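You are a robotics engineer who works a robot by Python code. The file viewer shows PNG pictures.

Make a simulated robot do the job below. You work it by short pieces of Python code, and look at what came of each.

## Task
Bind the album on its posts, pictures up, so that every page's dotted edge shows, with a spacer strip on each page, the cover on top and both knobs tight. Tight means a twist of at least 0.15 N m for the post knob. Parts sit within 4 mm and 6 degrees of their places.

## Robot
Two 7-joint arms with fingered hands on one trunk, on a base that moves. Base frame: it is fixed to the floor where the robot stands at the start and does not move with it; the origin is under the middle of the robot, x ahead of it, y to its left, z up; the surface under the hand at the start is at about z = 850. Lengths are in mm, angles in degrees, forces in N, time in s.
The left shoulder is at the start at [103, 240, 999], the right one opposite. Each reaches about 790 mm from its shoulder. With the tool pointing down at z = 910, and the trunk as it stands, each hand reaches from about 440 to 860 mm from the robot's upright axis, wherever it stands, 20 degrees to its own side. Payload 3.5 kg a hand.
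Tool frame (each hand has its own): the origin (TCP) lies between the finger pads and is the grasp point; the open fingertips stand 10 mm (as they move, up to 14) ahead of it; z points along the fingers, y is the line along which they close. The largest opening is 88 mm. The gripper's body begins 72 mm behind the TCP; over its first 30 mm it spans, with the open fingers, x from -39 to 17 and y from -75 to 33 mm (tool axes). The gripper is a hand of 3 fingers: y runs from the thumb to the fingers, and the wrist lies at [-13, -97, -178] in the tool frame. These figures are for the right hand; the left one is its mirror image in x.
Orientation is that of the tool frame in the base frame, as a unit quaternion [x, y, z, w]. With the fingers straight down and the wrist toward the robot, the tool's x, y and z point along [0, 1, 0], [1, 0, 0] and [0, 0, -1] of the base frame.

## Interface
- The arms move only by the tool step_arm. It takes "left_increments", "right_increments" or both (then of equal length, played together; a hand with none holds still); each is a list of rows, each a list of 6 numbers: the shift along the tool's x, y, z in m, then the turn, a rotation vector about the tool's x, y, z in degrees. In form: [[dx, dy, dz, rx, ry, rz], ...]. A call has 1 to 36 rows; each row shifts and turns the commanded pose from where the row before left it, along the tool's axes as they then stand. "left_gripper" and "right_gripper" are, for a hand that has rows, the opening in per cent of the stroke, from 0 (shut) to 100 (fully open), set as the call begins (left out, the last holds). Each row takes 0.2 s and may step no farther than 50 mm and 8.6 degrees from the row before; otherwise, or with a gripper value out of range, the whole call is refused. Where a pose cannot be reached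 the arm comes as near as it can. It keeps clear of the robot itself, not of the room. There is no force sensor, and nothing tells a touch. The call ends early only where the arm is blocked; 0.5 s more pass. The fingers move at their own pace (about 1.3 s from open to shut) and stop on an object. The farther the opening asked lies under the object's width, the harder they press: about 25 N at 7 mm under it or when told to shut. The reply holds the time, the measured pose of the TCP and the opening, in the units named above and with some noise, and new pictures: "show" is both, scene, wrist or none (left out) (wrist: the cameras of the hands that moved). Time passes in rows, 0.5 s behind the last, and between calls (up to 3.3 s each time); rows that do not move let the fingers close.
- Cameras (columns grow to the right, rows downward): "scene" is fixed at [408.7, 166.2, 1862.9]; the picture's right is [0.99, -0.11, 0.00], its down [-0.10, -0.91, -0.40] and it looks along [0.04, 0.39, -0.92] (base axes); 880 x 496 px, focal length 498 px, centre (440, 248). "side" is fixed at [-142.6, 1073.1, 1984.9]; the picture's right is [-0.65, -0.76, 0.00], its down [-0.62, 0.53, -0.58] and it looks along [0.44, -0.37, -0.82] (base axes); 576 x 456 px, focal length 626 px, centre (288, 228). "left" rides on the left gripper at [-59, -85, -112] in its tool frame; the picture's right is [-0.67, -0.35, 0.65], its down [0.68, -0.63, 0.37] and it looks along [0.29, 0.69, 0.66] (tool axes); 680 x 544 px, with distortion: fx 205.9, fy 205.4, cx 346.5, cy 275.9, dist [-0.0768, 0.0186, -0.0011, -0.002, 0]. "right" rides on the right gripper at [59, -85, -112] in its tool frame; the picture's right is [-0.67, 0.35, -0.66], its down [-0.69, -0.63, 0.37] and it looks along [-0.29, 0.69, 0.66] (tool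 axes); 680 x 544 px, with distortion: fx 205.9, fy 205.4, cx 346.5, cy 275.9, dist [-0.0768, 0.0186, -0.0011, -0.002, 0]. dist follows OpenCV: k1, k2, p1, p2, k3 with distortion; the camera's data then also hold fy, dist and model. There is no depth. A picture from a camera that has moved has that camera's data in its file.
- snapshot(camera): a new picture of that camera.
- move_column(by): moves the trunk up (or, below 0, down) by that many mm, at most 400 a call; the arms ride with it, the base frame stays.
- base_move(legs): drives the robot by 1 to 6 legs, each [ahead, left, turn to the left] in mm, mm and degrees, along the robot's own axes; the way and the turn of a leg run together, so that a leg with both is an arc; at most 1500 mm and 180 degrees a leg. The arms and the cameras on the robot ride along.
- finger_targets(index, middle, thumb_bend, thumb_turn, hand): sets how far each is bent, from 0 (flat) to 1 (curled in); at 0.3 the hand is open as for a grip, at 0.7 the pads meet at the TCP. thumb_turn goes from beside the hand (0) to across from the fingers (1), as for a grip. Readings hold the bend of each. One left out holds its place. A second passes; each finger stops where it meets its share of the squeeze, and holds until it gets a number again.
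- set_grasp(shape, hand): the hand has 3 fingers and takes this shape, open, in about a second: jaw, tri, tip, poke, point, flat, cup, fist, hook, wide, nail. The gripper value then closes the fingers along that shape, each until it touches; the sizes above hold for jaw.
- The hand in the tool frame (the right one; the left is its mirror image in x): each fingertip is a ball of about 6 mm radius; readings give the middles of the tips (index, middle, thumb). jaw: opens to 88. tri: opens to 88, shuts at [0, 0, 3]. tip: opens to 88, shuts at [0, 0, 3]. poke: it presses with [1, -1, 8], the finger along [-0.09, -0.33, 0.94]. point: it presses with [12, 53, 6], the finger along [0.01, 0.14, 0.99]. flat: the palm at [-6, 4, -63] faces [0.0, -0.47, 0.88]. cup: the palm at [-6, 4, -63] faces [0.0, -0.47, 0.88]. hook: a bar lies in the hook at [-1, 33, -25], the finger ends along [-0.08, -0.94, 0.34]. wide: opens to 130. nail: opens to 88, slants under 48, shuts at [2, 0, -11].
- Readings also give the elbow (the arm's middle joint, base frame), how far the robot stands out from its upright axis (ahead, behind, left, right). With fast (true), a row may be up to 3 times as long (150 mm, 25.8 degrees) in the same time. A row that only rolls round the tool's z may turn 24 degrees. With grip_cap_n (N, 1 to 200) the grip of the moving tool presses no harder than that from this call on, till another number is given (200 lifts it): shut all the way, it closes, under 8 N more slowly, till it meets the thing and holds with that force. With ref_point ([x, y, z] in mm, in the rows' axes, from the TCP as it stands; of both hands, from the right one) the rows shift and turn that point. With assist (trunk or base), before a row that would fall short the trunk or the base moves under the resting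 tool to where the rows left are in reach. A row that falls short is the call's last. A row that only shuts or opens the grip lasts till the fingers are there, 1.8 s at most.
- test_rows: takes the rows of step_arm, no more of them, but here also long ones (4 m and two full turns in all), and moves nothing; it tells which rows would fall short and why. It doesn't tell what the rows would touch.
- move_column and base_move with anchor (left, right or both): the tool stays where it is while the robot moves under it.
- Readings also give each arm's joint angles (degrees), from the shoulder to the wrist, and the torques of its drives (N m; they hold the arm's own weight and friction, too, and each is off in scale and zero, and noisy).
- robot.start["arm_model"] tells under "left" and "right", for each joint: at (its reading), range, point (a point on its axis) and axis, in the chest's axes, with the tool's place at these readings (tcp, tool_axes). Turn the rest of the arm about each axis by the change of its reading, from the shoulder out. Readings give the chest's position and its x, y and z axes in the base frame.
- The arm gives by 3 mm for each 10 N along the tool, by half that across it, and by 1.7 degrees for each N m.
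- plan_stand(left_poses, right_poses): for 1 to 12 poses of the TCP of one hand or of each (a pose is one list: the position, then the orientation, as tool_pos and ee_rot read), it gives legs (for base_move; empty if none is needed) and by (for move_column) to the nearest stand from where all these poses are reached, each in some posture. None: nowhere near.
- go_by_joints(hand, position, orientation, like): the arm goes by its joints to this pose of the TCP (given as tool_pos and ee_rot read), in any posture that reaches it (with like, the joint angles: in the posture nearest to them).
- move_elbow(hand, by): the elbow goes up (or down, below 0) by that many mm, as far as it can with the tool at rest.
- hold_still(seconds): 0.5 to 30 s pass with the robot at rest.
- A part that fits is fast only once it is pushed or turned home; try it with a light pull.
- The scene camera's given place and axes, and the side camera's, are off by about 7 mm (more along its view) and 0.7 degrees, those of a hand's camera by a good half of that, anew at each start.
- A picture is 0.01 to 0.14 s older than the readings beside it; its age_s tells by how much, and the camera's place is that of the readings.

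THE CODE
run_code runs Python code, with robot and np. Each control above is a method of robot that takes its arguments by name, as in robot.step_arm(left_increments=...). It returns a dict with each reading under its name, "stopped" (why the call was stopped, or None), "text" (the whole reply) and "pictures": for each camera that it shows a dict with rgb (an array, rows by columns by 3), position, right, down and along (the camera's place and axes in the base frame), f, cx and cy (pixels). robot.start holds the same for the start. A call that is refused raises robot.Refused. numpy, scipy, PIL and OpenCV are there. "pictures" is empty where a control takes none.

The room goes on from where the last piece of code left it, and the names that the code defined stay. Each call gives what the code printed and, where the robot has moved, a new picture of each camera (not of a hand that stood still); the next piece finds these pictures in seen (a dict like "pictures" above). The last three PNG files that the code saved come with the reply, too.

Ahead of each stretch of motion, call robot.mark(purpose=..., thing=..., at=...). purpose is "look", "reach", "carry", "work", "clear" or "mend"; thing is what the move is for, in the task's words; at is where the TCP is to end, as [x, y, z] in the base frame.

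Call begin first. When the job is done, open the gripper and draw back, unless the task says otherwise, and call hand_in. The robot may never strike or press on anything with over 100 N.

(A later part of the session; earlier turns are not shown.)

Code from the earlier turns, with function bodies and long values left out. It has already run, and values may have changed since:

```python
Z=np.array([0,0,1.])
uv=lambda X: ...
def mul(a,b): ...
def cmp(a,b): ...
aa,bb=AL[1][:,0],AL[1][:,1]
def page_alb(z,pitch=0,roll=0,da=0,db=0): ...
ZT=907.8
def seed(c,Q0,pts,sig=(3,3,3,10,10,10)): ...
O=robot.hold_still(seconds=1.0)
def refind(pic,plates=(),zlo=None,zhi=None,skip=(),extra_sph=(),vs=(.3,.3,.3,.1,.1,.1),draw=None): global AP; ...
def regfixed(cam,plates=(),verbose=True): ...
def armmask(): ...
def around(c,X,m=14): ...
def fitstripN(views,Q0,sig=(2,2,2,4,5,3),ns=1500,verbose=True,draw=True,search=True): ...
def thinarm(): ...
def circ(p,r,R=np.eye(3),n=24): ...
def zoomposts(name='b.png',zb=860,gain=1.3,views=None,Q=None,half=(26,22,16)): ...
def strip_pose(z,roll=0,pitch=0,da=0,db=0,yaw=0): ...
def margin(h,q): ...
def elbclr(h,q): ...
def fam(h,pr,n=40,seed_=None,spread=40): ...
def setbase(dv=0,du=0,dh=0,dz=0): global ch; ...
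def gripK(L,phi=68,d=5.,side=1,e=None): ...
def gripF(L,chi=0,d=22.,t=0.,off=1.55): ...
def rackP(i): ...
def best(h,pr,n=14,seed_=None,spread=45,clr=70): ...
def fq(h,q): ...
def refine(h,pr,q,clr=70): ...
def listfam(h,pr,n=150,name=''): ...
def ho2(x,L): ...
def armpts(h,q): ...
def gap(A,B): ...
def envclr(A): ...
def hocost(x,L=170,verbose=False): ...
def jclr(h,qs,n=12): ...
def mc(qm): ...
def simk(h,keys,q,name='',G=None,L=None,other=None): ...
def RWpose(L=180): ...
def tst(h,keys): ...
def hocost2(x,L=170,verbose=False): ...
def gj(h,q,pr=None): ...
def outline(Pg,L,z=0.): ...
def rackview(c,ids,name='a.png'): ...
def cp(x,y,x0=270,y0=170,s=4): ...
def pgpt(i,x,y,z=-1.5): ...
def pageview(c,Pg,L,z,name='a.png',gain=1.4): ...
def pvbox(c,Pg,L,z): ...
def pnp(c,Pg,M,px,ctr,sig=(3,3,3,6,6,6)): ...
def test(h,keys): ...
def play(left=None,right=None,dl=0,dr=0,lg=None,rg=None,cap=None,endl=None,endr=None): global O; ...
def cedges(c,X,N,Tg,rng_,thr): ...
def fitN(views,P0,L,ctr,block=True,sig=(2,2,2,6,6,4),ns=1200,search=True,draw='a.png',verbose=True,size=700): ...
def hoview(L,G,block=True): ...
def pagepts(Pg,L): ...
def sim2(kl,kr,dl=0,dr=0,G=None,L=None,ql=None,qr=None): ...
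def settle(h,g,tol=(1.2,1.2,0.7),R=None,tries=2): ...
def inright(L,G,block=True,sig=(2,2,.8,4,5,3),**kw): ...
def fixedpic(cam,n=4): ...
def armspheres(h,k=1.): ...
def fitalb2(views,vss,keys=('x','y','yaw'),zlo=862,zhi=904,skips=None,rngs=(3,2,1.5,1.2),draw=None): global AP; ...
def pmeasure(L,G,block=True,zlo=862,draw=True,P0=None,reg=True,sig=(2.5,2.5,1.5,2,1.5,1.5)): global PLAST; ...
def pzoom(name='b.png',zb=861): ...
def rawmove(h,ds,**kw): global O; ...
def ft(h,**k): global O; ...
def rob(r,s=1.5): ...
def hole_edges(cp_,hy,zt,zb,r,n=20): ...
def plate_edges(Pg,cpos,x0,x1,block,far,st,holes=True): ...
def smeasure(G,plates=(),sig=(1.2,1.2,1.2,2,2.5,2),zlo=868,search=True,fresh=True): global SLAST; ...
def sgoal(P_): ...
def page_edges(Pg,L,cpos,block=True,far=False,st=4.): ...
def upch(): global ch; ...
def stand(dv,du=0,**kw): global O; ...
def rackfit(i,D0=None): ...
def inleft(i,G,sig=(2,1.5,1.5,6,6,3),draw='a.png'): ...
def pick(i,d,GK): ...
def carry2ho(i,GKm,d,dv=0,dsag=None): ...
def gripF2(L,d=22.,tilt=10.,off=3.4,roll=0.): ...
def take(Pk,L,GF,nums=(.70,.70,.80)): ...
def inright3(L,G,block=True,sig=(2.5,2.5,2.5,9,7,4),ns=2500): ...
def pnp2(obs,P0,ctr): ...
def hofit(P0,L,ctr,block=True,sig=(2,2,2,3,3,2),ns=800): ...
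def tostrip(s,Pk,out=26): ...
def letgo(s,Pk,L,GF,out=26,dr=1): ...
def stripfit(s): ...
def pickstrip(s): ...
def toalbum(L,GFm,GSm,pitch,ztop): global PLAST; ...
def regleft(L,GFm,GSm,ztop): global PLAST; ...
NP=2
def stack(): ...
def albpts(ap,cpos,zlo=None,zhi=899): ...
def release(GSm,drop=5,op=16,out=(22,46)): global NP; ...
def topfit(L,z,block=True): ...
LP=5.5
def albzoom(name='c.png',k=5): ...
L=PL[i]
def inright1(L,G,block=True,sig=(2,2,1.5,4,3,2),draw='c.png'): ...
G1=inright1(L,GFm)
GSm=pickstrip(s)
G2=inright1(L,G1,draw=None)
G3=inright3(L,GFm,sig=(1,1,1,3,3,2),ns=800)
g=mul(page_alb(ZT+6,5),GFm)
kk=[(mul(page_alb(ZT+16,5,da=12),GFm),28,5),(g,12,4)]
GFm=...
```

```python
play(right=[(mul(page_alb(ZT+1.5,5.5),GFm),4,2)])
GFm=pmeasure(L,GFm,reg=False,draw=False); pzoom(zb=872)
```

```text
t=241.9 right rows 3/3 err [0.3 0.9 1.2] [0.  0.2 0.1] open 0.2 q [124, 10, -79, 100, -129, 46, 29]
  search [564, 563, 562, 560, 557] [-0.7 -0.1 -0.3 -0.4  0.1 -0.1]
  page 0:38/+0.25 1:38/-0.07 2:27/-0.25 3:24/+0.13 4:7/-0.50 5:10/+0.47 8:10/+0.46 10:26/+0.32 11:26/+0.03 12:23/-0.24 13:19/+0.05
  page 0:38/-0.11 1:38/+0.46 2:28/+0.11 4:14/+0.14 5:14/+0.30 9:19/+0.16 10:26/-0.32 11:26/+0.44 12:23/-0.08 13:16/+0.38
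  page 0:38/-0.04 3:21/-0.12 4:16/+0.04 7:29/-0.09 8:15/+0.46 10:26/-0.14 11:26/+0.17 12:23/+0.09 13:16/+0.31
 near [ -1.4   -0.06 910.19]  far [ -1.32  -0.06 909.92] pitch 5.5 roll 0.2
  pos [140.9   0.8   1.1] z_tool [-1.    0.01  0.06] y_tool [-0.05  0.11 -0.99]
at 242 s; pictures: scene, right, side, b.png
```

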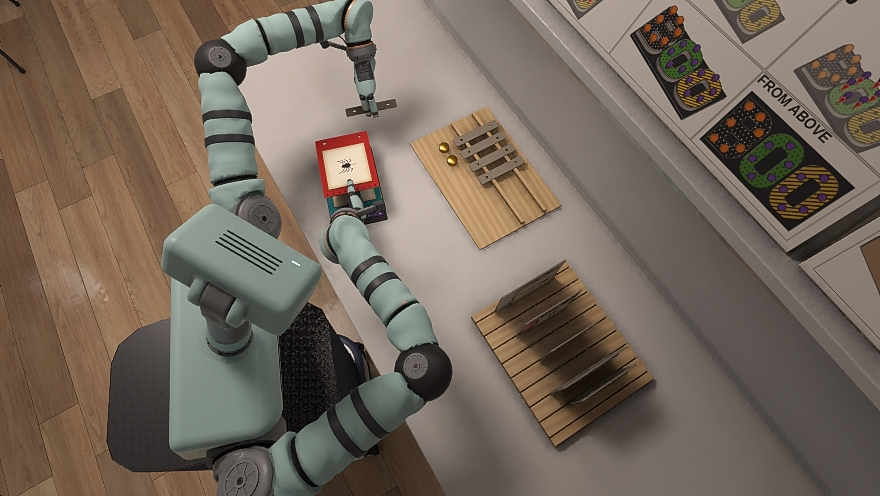

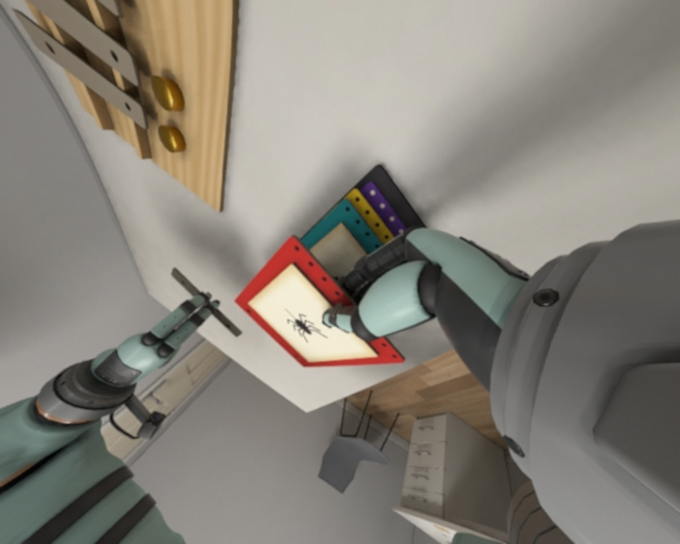

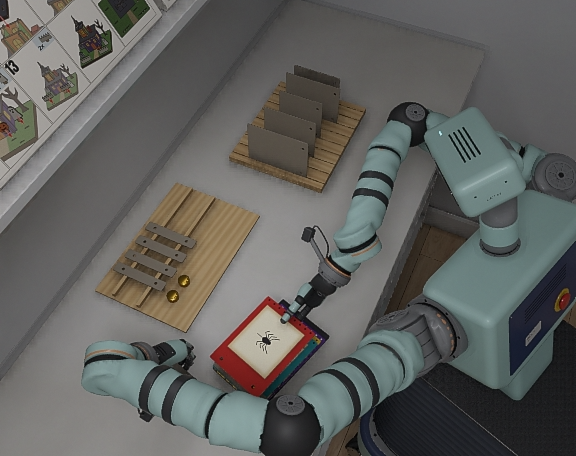

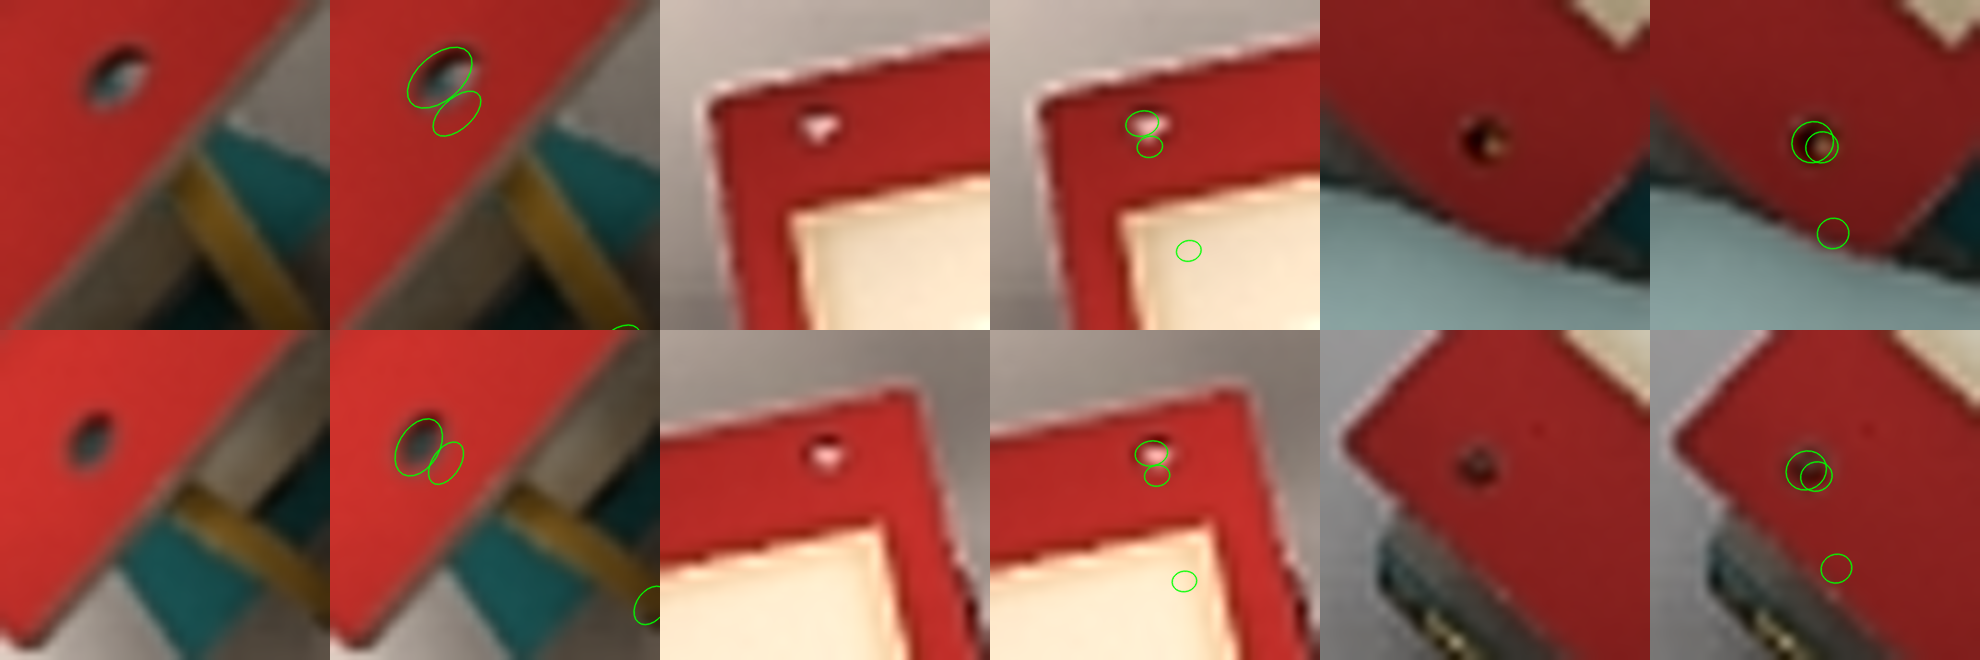

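```python
rawmove('right',[1.3*aa-1.2*Z])
GFm=pmeasure(L,GFm,reg=False,draw=False); pzoom(zb=872)
```

```text
t=242.4 None moved [ 2.6  1.4 -2.9]
  search [559, 559, 557, 557, 557] [-0.8 -1.   0.7 -0.5 -0.4  0.4]
  page 0:38/+0.17 1:38/-0.05 2:28/-0.08 3:23/-0.03 4:5/-0.74 5:8/+0.14 8:12/-0.41 10:26/+0.37 11:26/-0.14 12:23/+0.16 13:19/-0.05
  page 0:37/-0.07 1:38/+0.42 2:28/+0.08 4:14/+0.03 5:14/+0.27 9:18/+0.26 10:26/-0.21 11:26/+0.33 12:23/-0.11 13:16/+0.23
  page 0:38/-0.12 3:20/-0.23 4:15/+0.17 7:30/+0.01 8:15/+0.66 10:26/-0.15 11:26/+0.00 12:23/+0.24 13:17/+0.21
 near [  0.37   0.64 908.57]  far [  0.42   0.64 907.6 ] pitch 5.7 roll 0.7
  pos [141.6   1.3  -0.3] z_tool [-1.    0.02  0.06] y_tool [-0.06  0.12 -0.99]
at 242 s; pictures: scene, side, b.png
```

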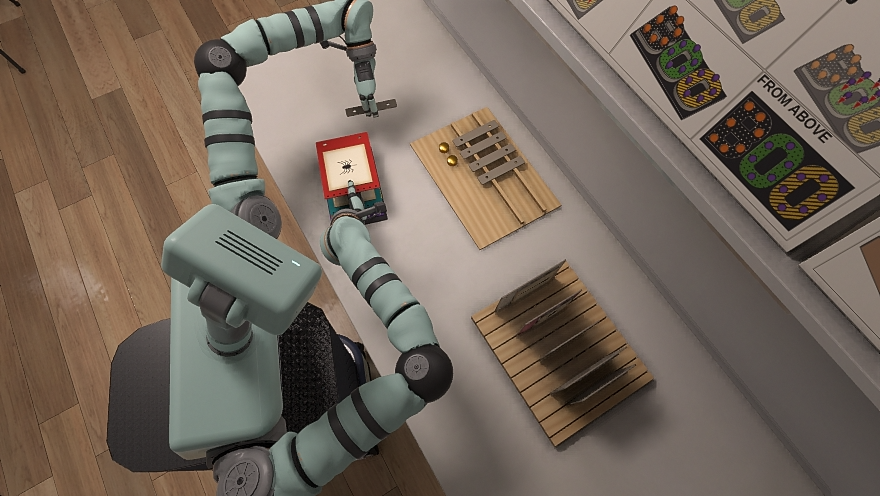

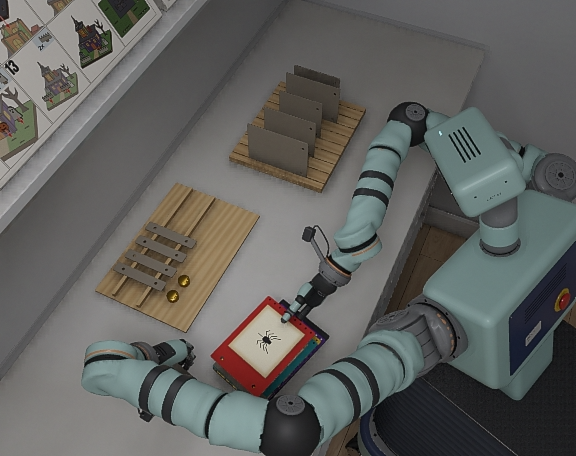

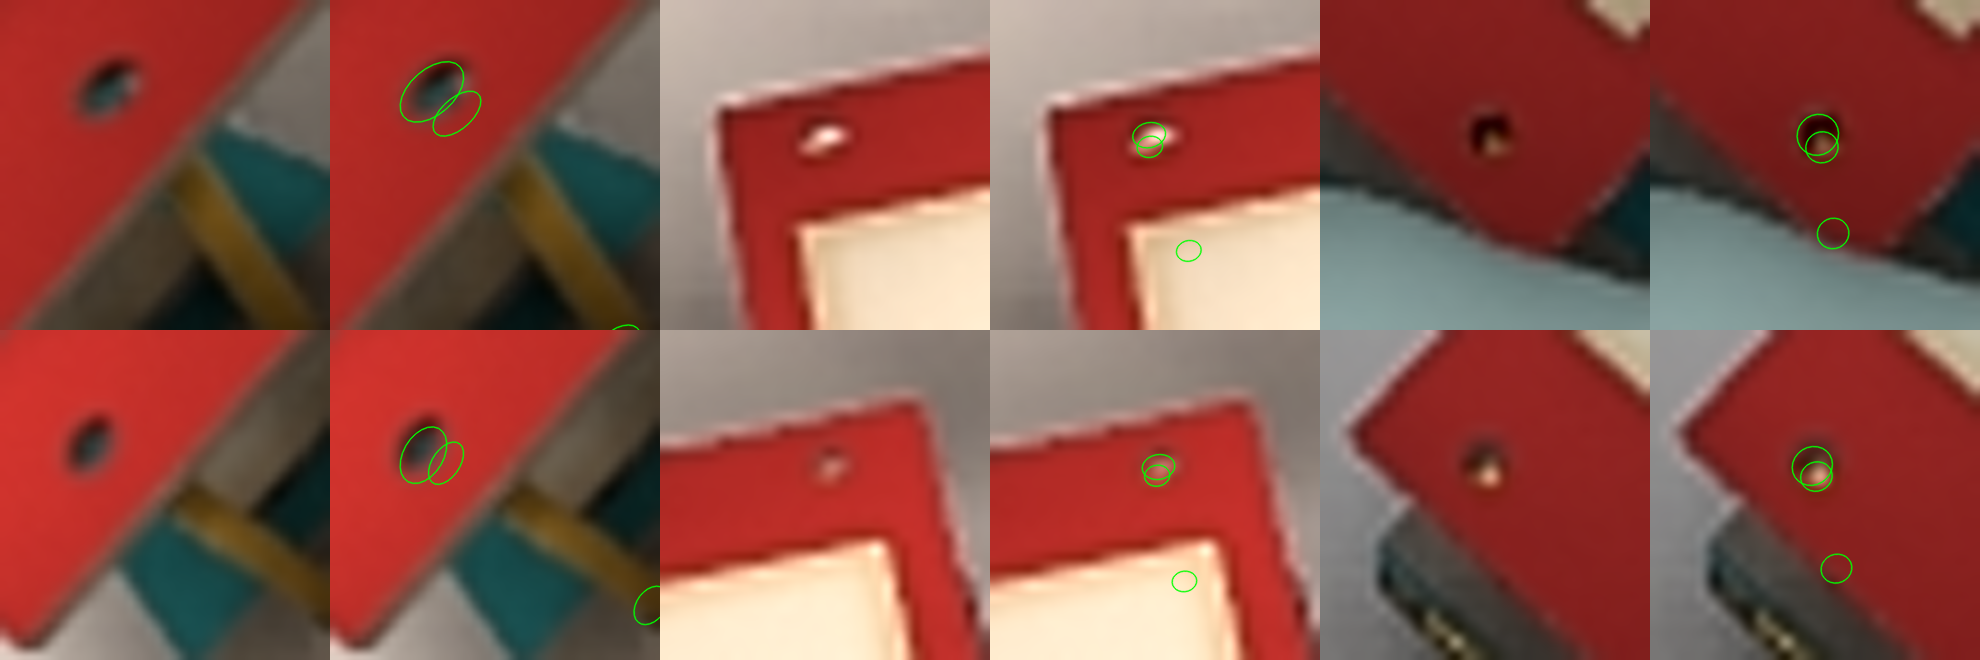

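```python
rawmove('right',[-.3*aa-.5*bb-1*Z,-2*Z,-3*Z,-4*Z])
GFm=pmeasure(L,GFm,reg=False,draw=False); pzoom(zb=872)
```

```text
t=243.7 None moved [-1.  -0.6 -7.8]
  search [548, 548, 548, 547, 536] [ 0.2 -0.5 -1.6  0.9 -0.3 -0.1]
  page 0:38/+0.43 1:38/+0.06 2:13/-0.03 3:23/+0.34 4:9/-0.10 5:14/+0.03 8:25/+0.34 10:26/+0.43 11:26/+0.07 12:23/-0.21 13:19/+0.23
  page 1:38/+0.40 2:28/+0.22 4:14/+0.08 5:12/-0.18 6:38/-0.27 9:19/+0.62 10:26/-0.24 11:26/+0.37 12:23/+0.01 13:16/+0.15
  page 0:38/-0.01 3:21/-0.17 4:16/-0.15 7:28/+0.07 8:14/+0.57 10:26/-0.09 11:26/+0.09 12:23/+0.21 13:16/+0.24
 near [ -0.02  -0.75 899.73]  far [ -0.11  -0.75 899.31] pitch 5.7 roll 0.3
  pos [141.2   1.9   0.5] z_tool [-1.    0.02  0.06] y_tool [-0.06  0.11 -0.99]
at 244 s; pictures: scene, right, side, b.png
```

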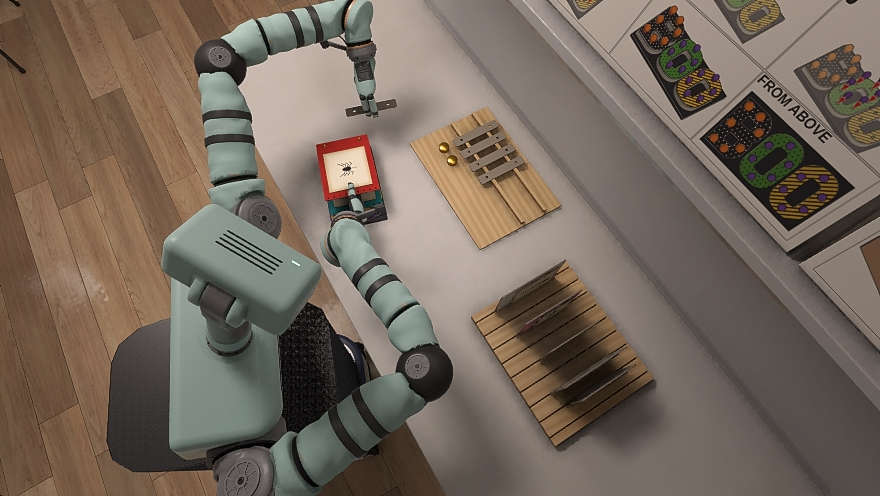

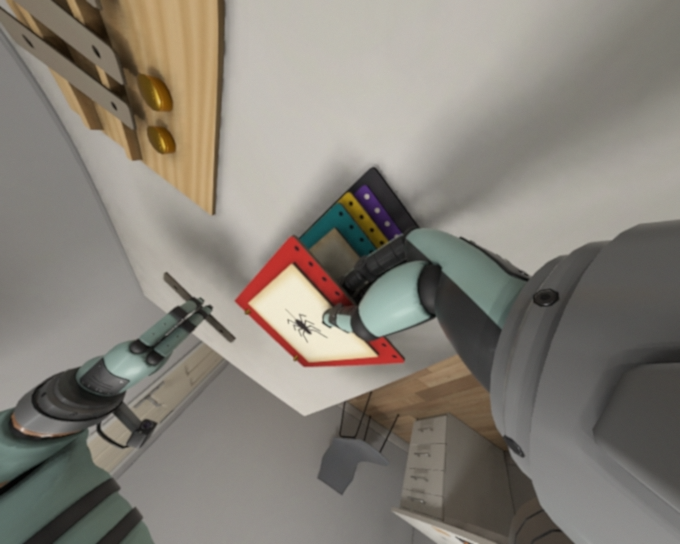

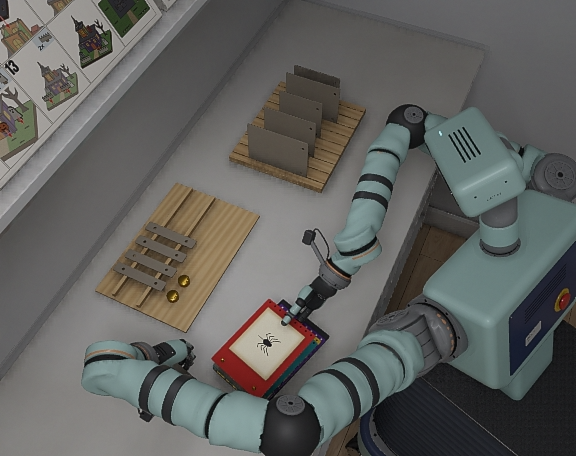

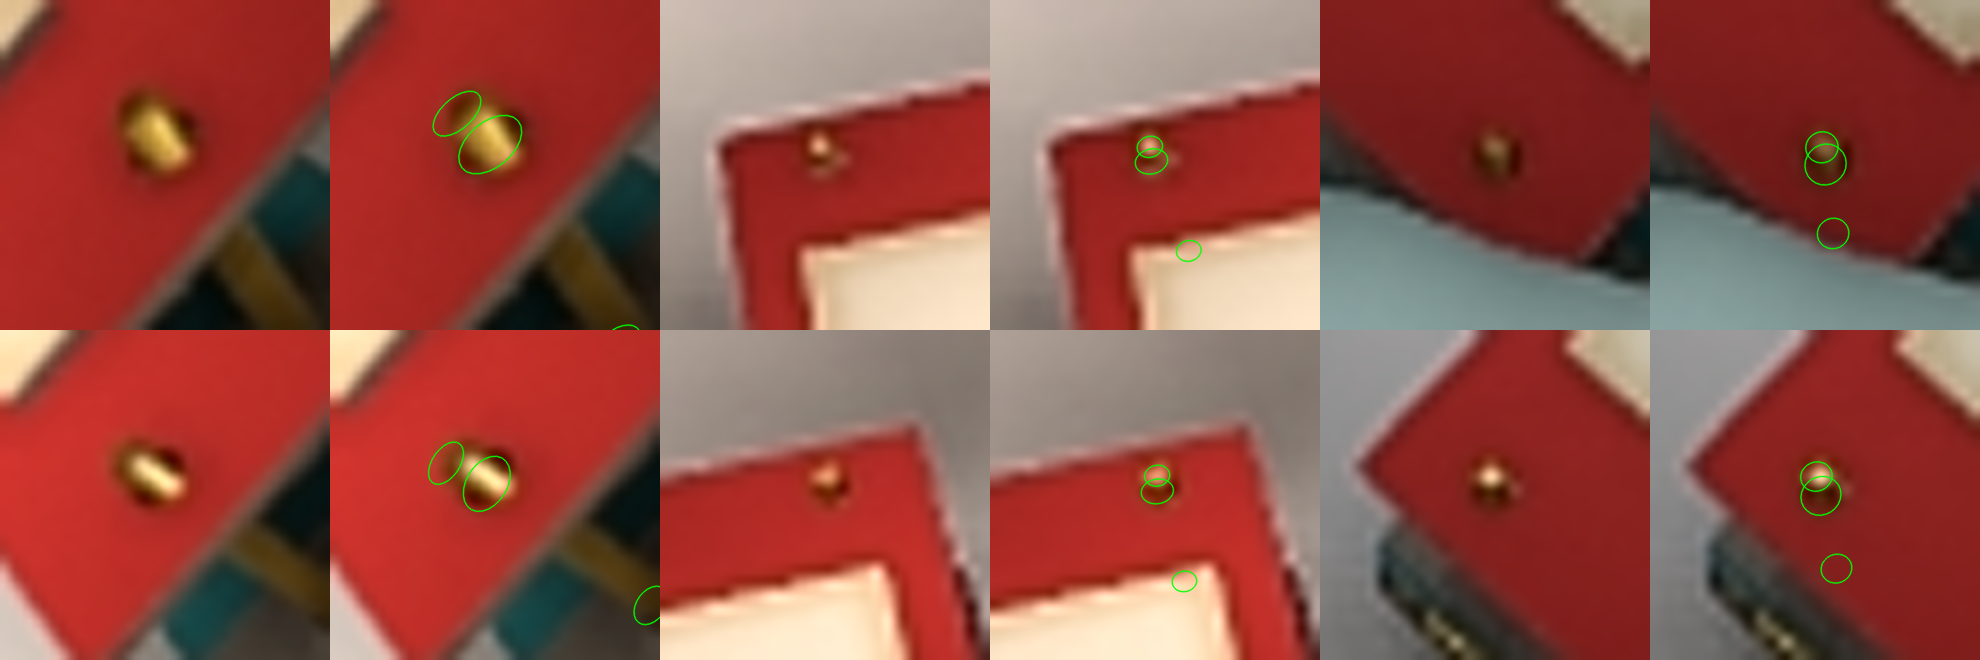

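```python
zu=854+LP*NP
kk=[(mul(page_alb(886,9,db=-.2),GFm),6,2),(mul(page_alb(zu+3.5,13.5,db=-.2),GFm),6,2)]; print(uv(kk[-1][0][0]))
if test('right',kk):
    play(right=kk)
    GFm=pmeasure(L,GFm,reg=False,draw=True,sig=(2,2,2.5,3,2,1.5))
```

```text
[558.26 542.42 906.09]
right every row is in reach
t=245.1 right rows 6/6 err [-0.7 -0.5 -1.4] [0.2 0.  0. ] open 0.2 q [127, 8, -81, 96, -120, 49, 21]
  search [574, 573, 573, 573, 573] [ 0.8 -0.6  0.5 -1.5 -0.1  0.1]
  page 0:38/+0.35 1:38/+0.04 2:23/+0.12 3:23/+0.27 4:12/-0.12 5:10/-0.00 8:19/+0.03 10:26/+0.38 11:25/-0.04 12:23/+0.03 13:19/+0.37
  page 0:38/-0.29 1:38/+0.31 2:28/+0.15 4:14/-0.46 5:11/-0.37 9:13/+0.51 10:26/-0.13 11:26/+0.26 12:23/-0.04 13:16/+0.08
  page 0:38/-0.06 2:10/-0.51 3:21/-0.19 4:16/-0.27 7:26/+0.07 10:26/-0.11 11:25/+0.06 12:21/+0.32 13:16/+0.22
 near [  0.06  -1.43 875.28]  far [  0.54  -1.5  871.77] pitch 13.3 roll 2.5
  pos [141.3   2.1  -0. ] z_tool [-1.    0.02  0.06] y_tool [-0.06  0.16 -0.99]
at 245 s; pictures: scene, right, side, a.png
```

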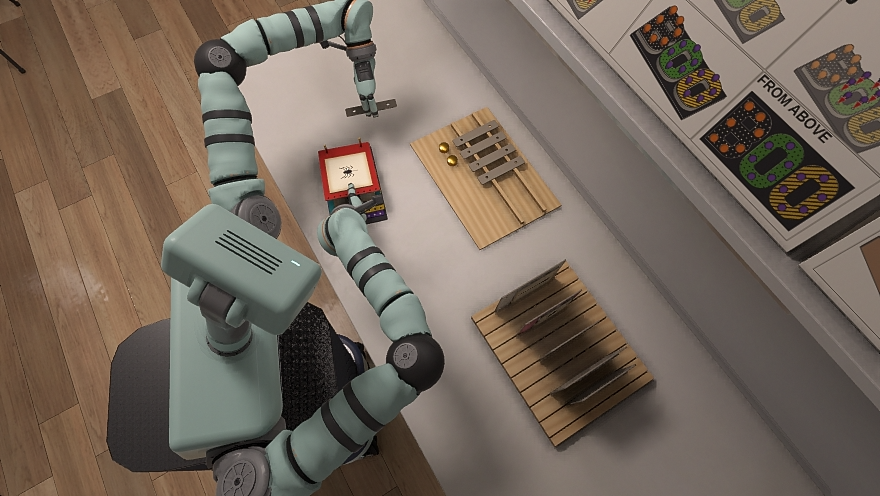

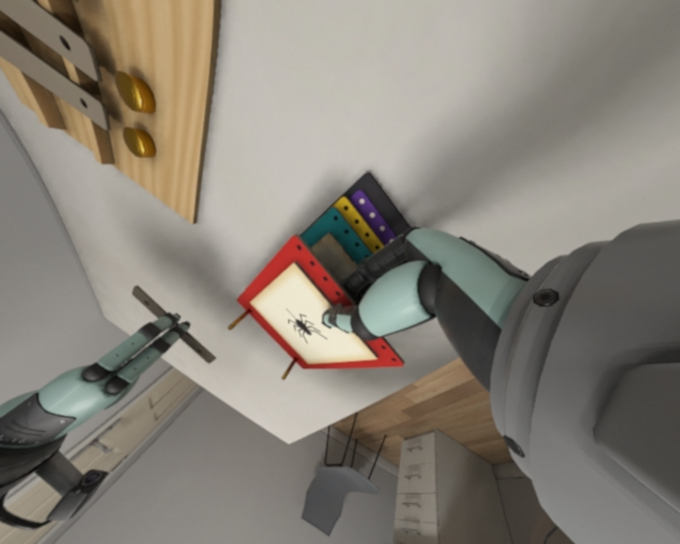

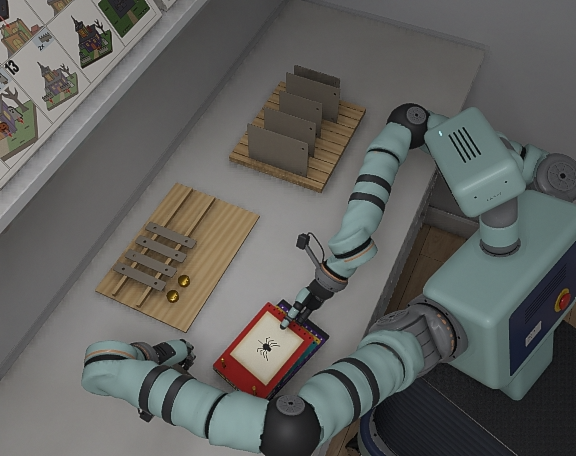

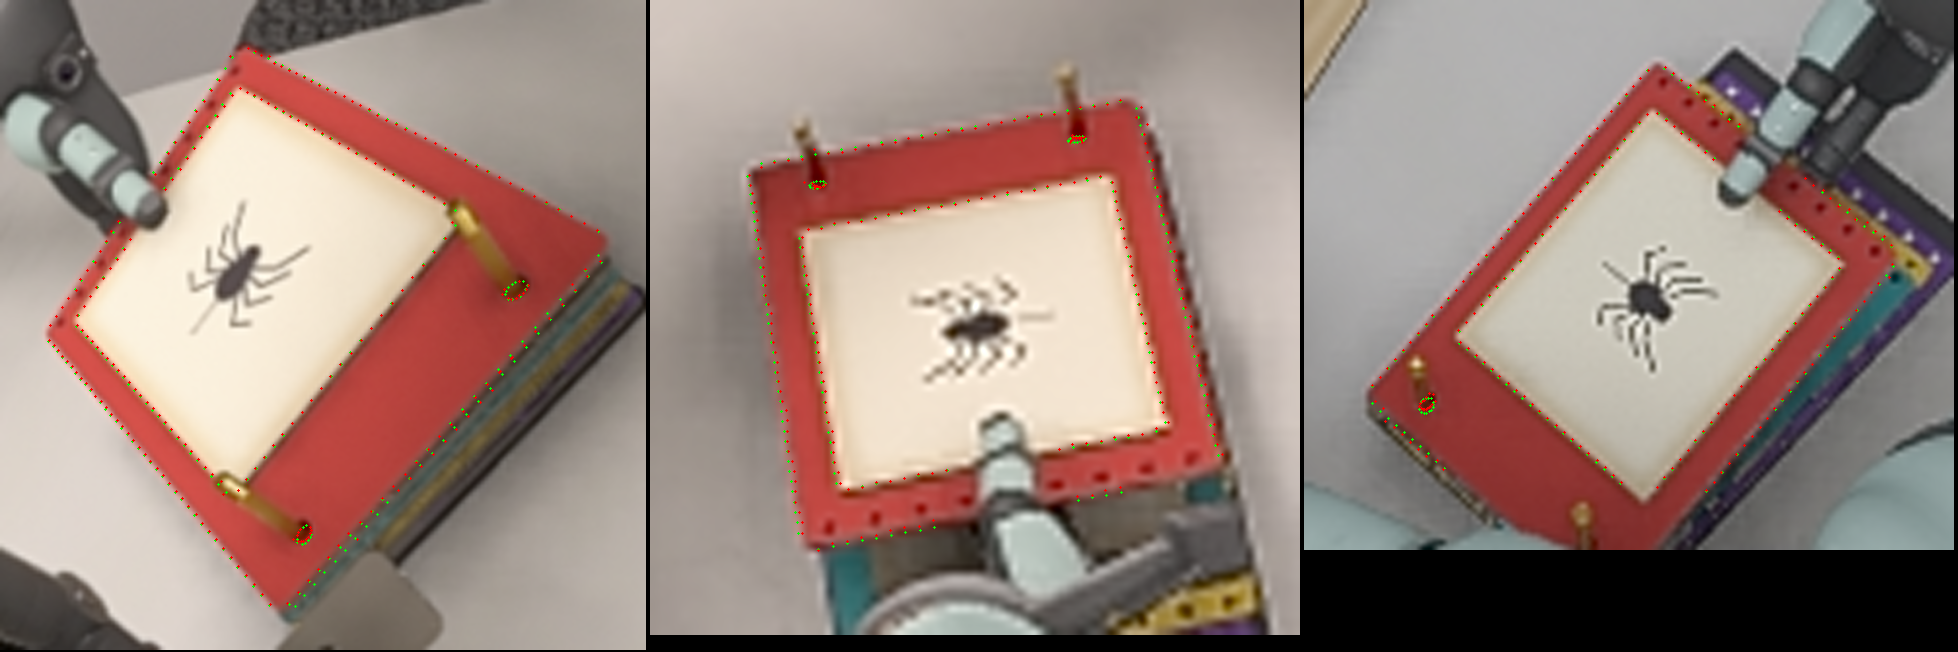

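```python
release(GSm)
GSm=smeasure(GSm,zlo=880); topfit(L,854+LP*(NP-1))
```

```text
right every row is in reach
t=246.7 None [557.92 542.44 905.9 ] open 14.9 [[5.3, 12.8, 2.7], [-9.6, 11.9, 2.9], [-0.1, -13.5, 1.3]] [0.64, 0.64, 0.63, 1.0]
t=250.1 left rows 6/14 err [-0.5  1.2  1.8] [-0.1  0.1  0.1] open 19.6 q [63, 141, -68, 110, -45, 93, 39]
t=250.1 right rows 14/14 err [-0.6 -0.4  1.4] [-0.3  0.  -0.1] open 16.1 q [94, 81, -52, 124, -57, 59, -89]
  alb 1:64/+0.00 3:17/+0.01 4:5/-0.16 5:5/-0.40 cam [-0.44  0.4  -0.03  0.01 -0.01 -0.  ]
  alb 1:5/+0.01 2:64/-0.01 3:20/-0.12 cam [-0.01 -0.03 -0.    0.   -0.    0.  ]
  alb 1:38/+0.01 2:4/+0.27 3:20/+0.09 cam [ 0.02 -0.03  0.    0.    0.   -0.  ]
  album shift [0.21 0.2 ] yaw 0.16
  search [188, 187, 186, 184, 183] [-0.2  1.9 -3.4 -1.5  1.2 -0.1]
  page 1:9/-0.55 2:19/+0.08 3:28/+0.00 5:14/+0.22 7:9/-0.01 8:21/-0.10
  page 0:9/-0.07 1:9/+0.30 2:30/+0.10 4:14/-0.01 5:16/+0.16 9:32/+0.12
 near [ -1.78   1.24 913.41]  far [ -1.49   1.21 911.07] pitch -0.0 roll 1.7
  pos [11.6 -3.5  3. ] z_tool [ 0.01  0.08 -1.  ] y_tool [ 1.   -0.01  0.01]
 top page [[-0.5, -0.1, 870.2], [-0.9, -0.1, 870.6]] -0.1 -0.3
at 250 s; pictures: scene, right, left, side, a.png, b.png, c.png
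```

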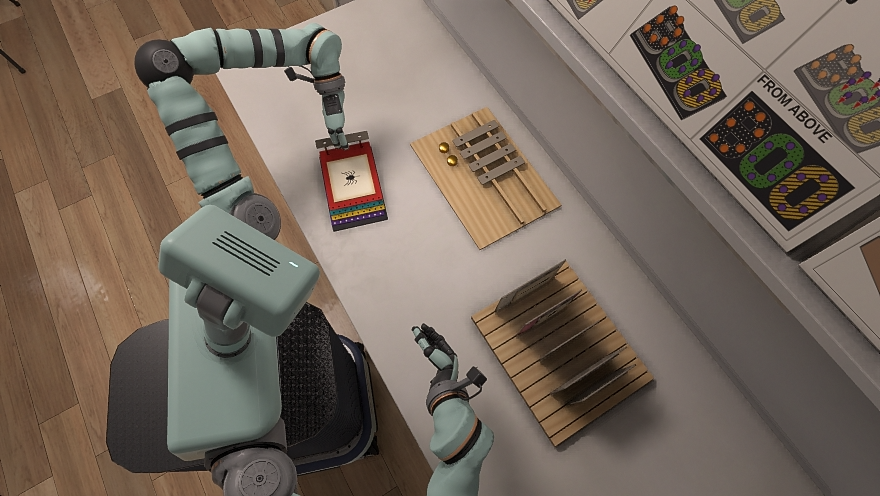

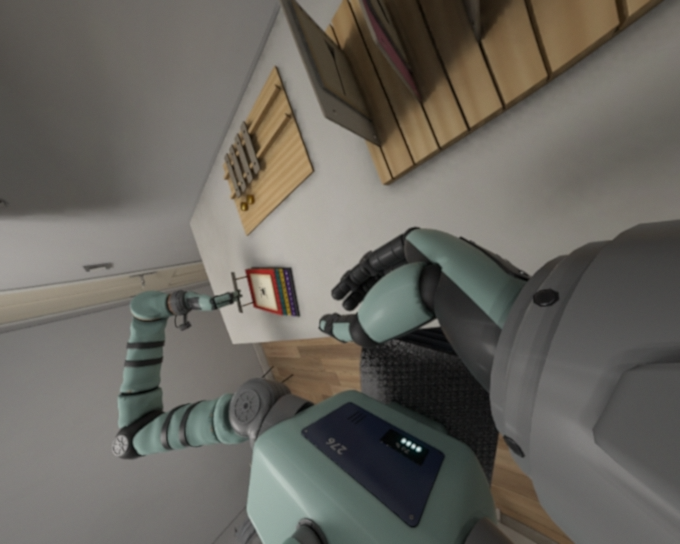

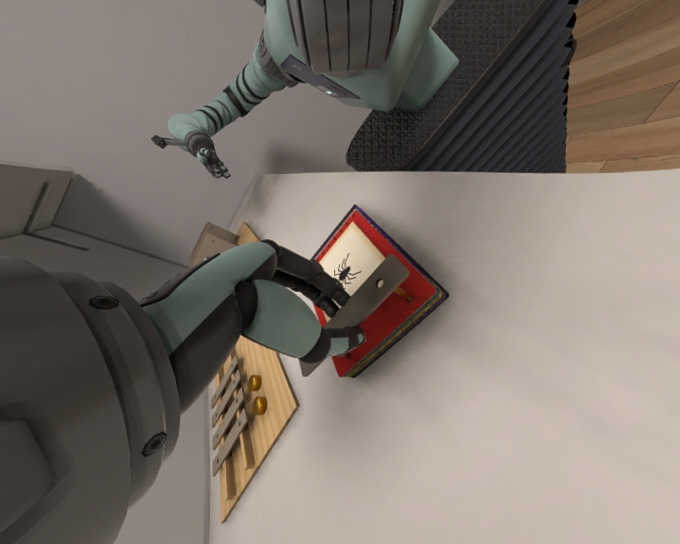

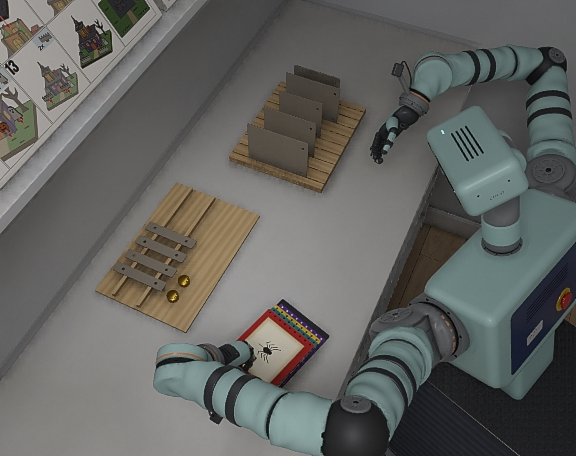

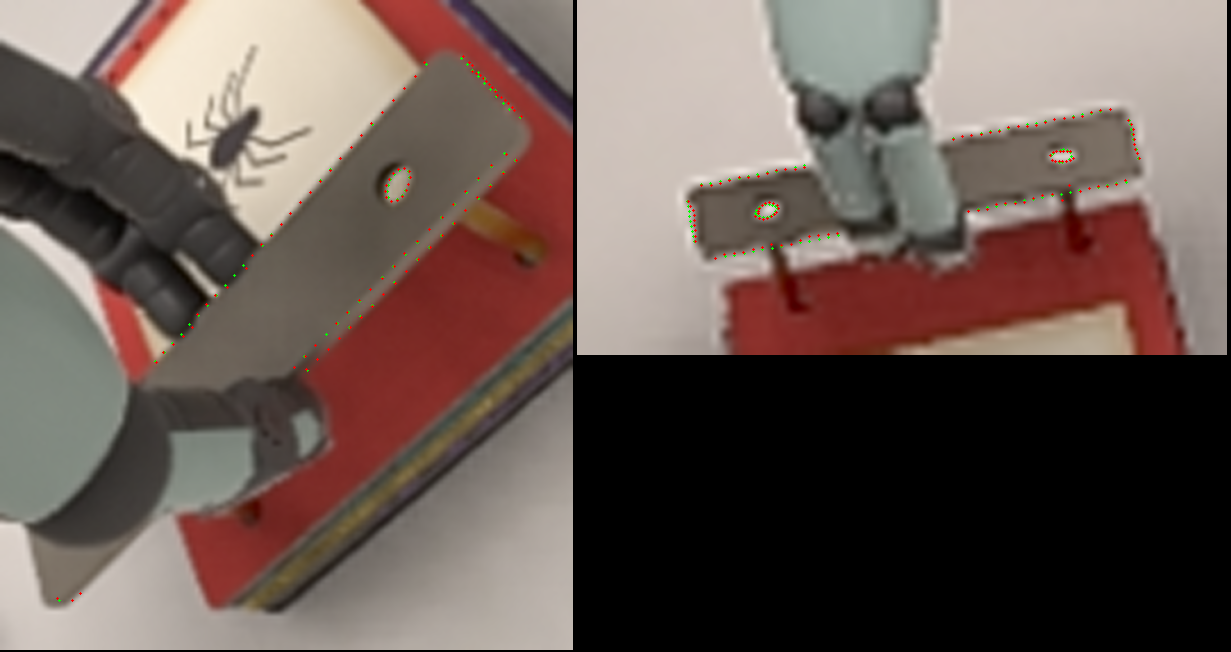

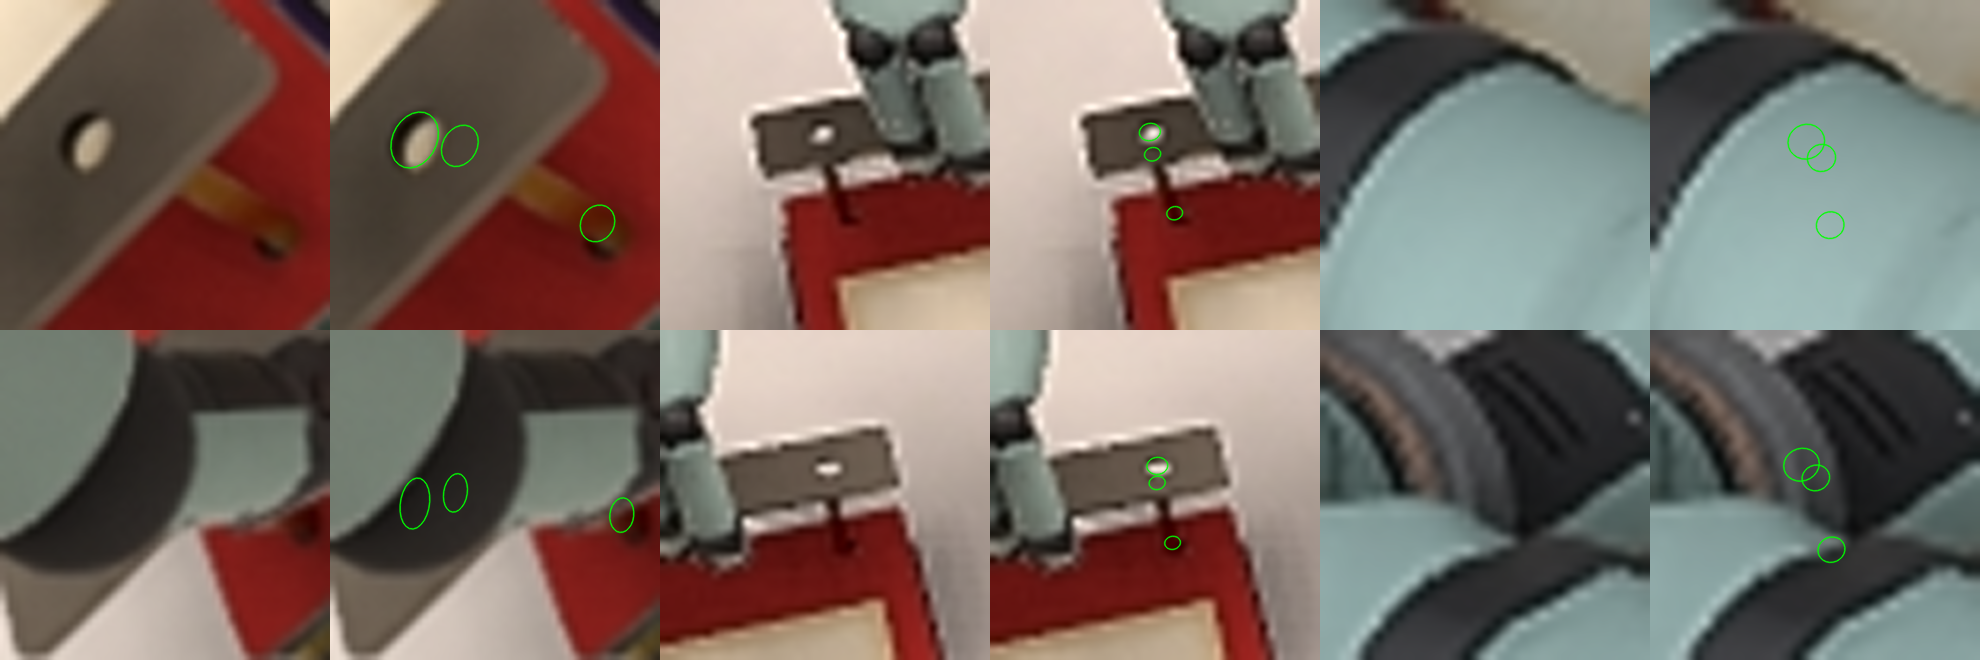

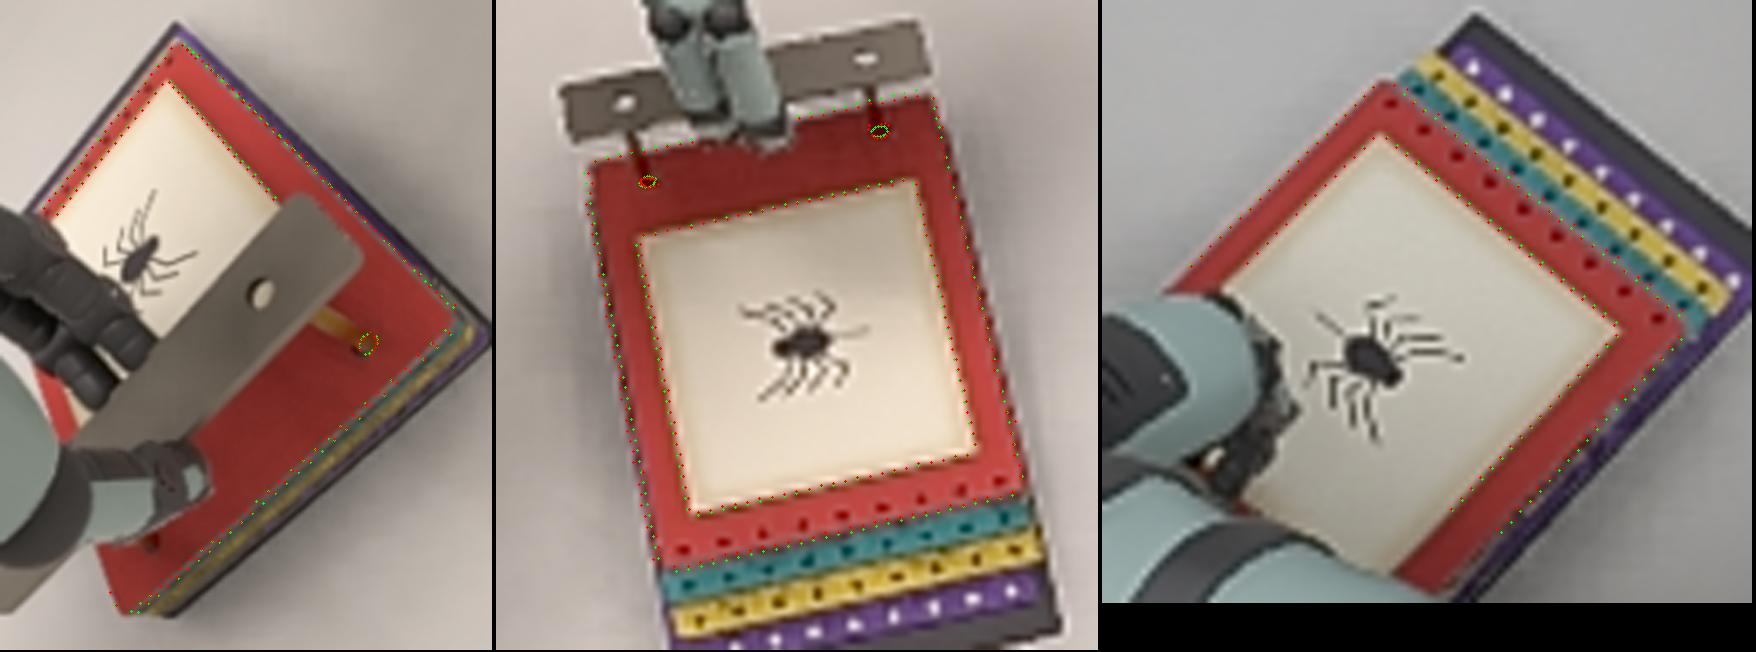

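```python
play(left=[(sgoal(strip_pose(ZT+2.5,pitch=-.5)),4,2)])
GSm=smeasure(GSm,zlo=880)
```

```text
t=251.2 left rows 3/3 err [ 0.2 -0.4 -1.4] [ 0.1 -0.3  0.2] open 19.6 q [63, 142, -68, 112, -44, 91, 38]
  alb 1:64/+0.02 3:17/+0.04 4:3/+0.22 5:2/-0.26 cam [ 0.81  0.37 -0.58  0.07  0.03 -0.04]
  alb 1:6/+0.00 2:64/-0.01 3:20/-0.09 cam [-0.   -0.02 -0.    0.   -0.    0.  ]
  alb 1:37/-0.00 2:1/+0.29 3:20/+0.13 cam [ 0.02 -0.04  0.    0.    0.   -0.  ]
  album shift [ 0.08 -0.01] yaw 0.03
  search [181, 180, 180, 176, 174] [ 0.6  1.   0.6 -1.6  1.  -0.3]
  page 1:9/-0.46 2:19/-0.01 3:29/+0.01 5:14/+0.12 7:9/+0.04 8:20/-0.11
  page 0:9/+0.03 1:9/+0.32 2:29/+0.10 4:14/-0.14 5:16/+0.02 9:32/+0.11
 near [ -0.06  -0.06 910.42]  far [  0.01  -0.06 910.12] pitch -0.5 roll 0.2
  pos [11.2 -4.3  1.1] z_tool [ 0.01  0.07 -1.  ] y_tool [ 1.   -0.01  0.01]
at 251 s; pictures: scene, side, a.png, b.png
```

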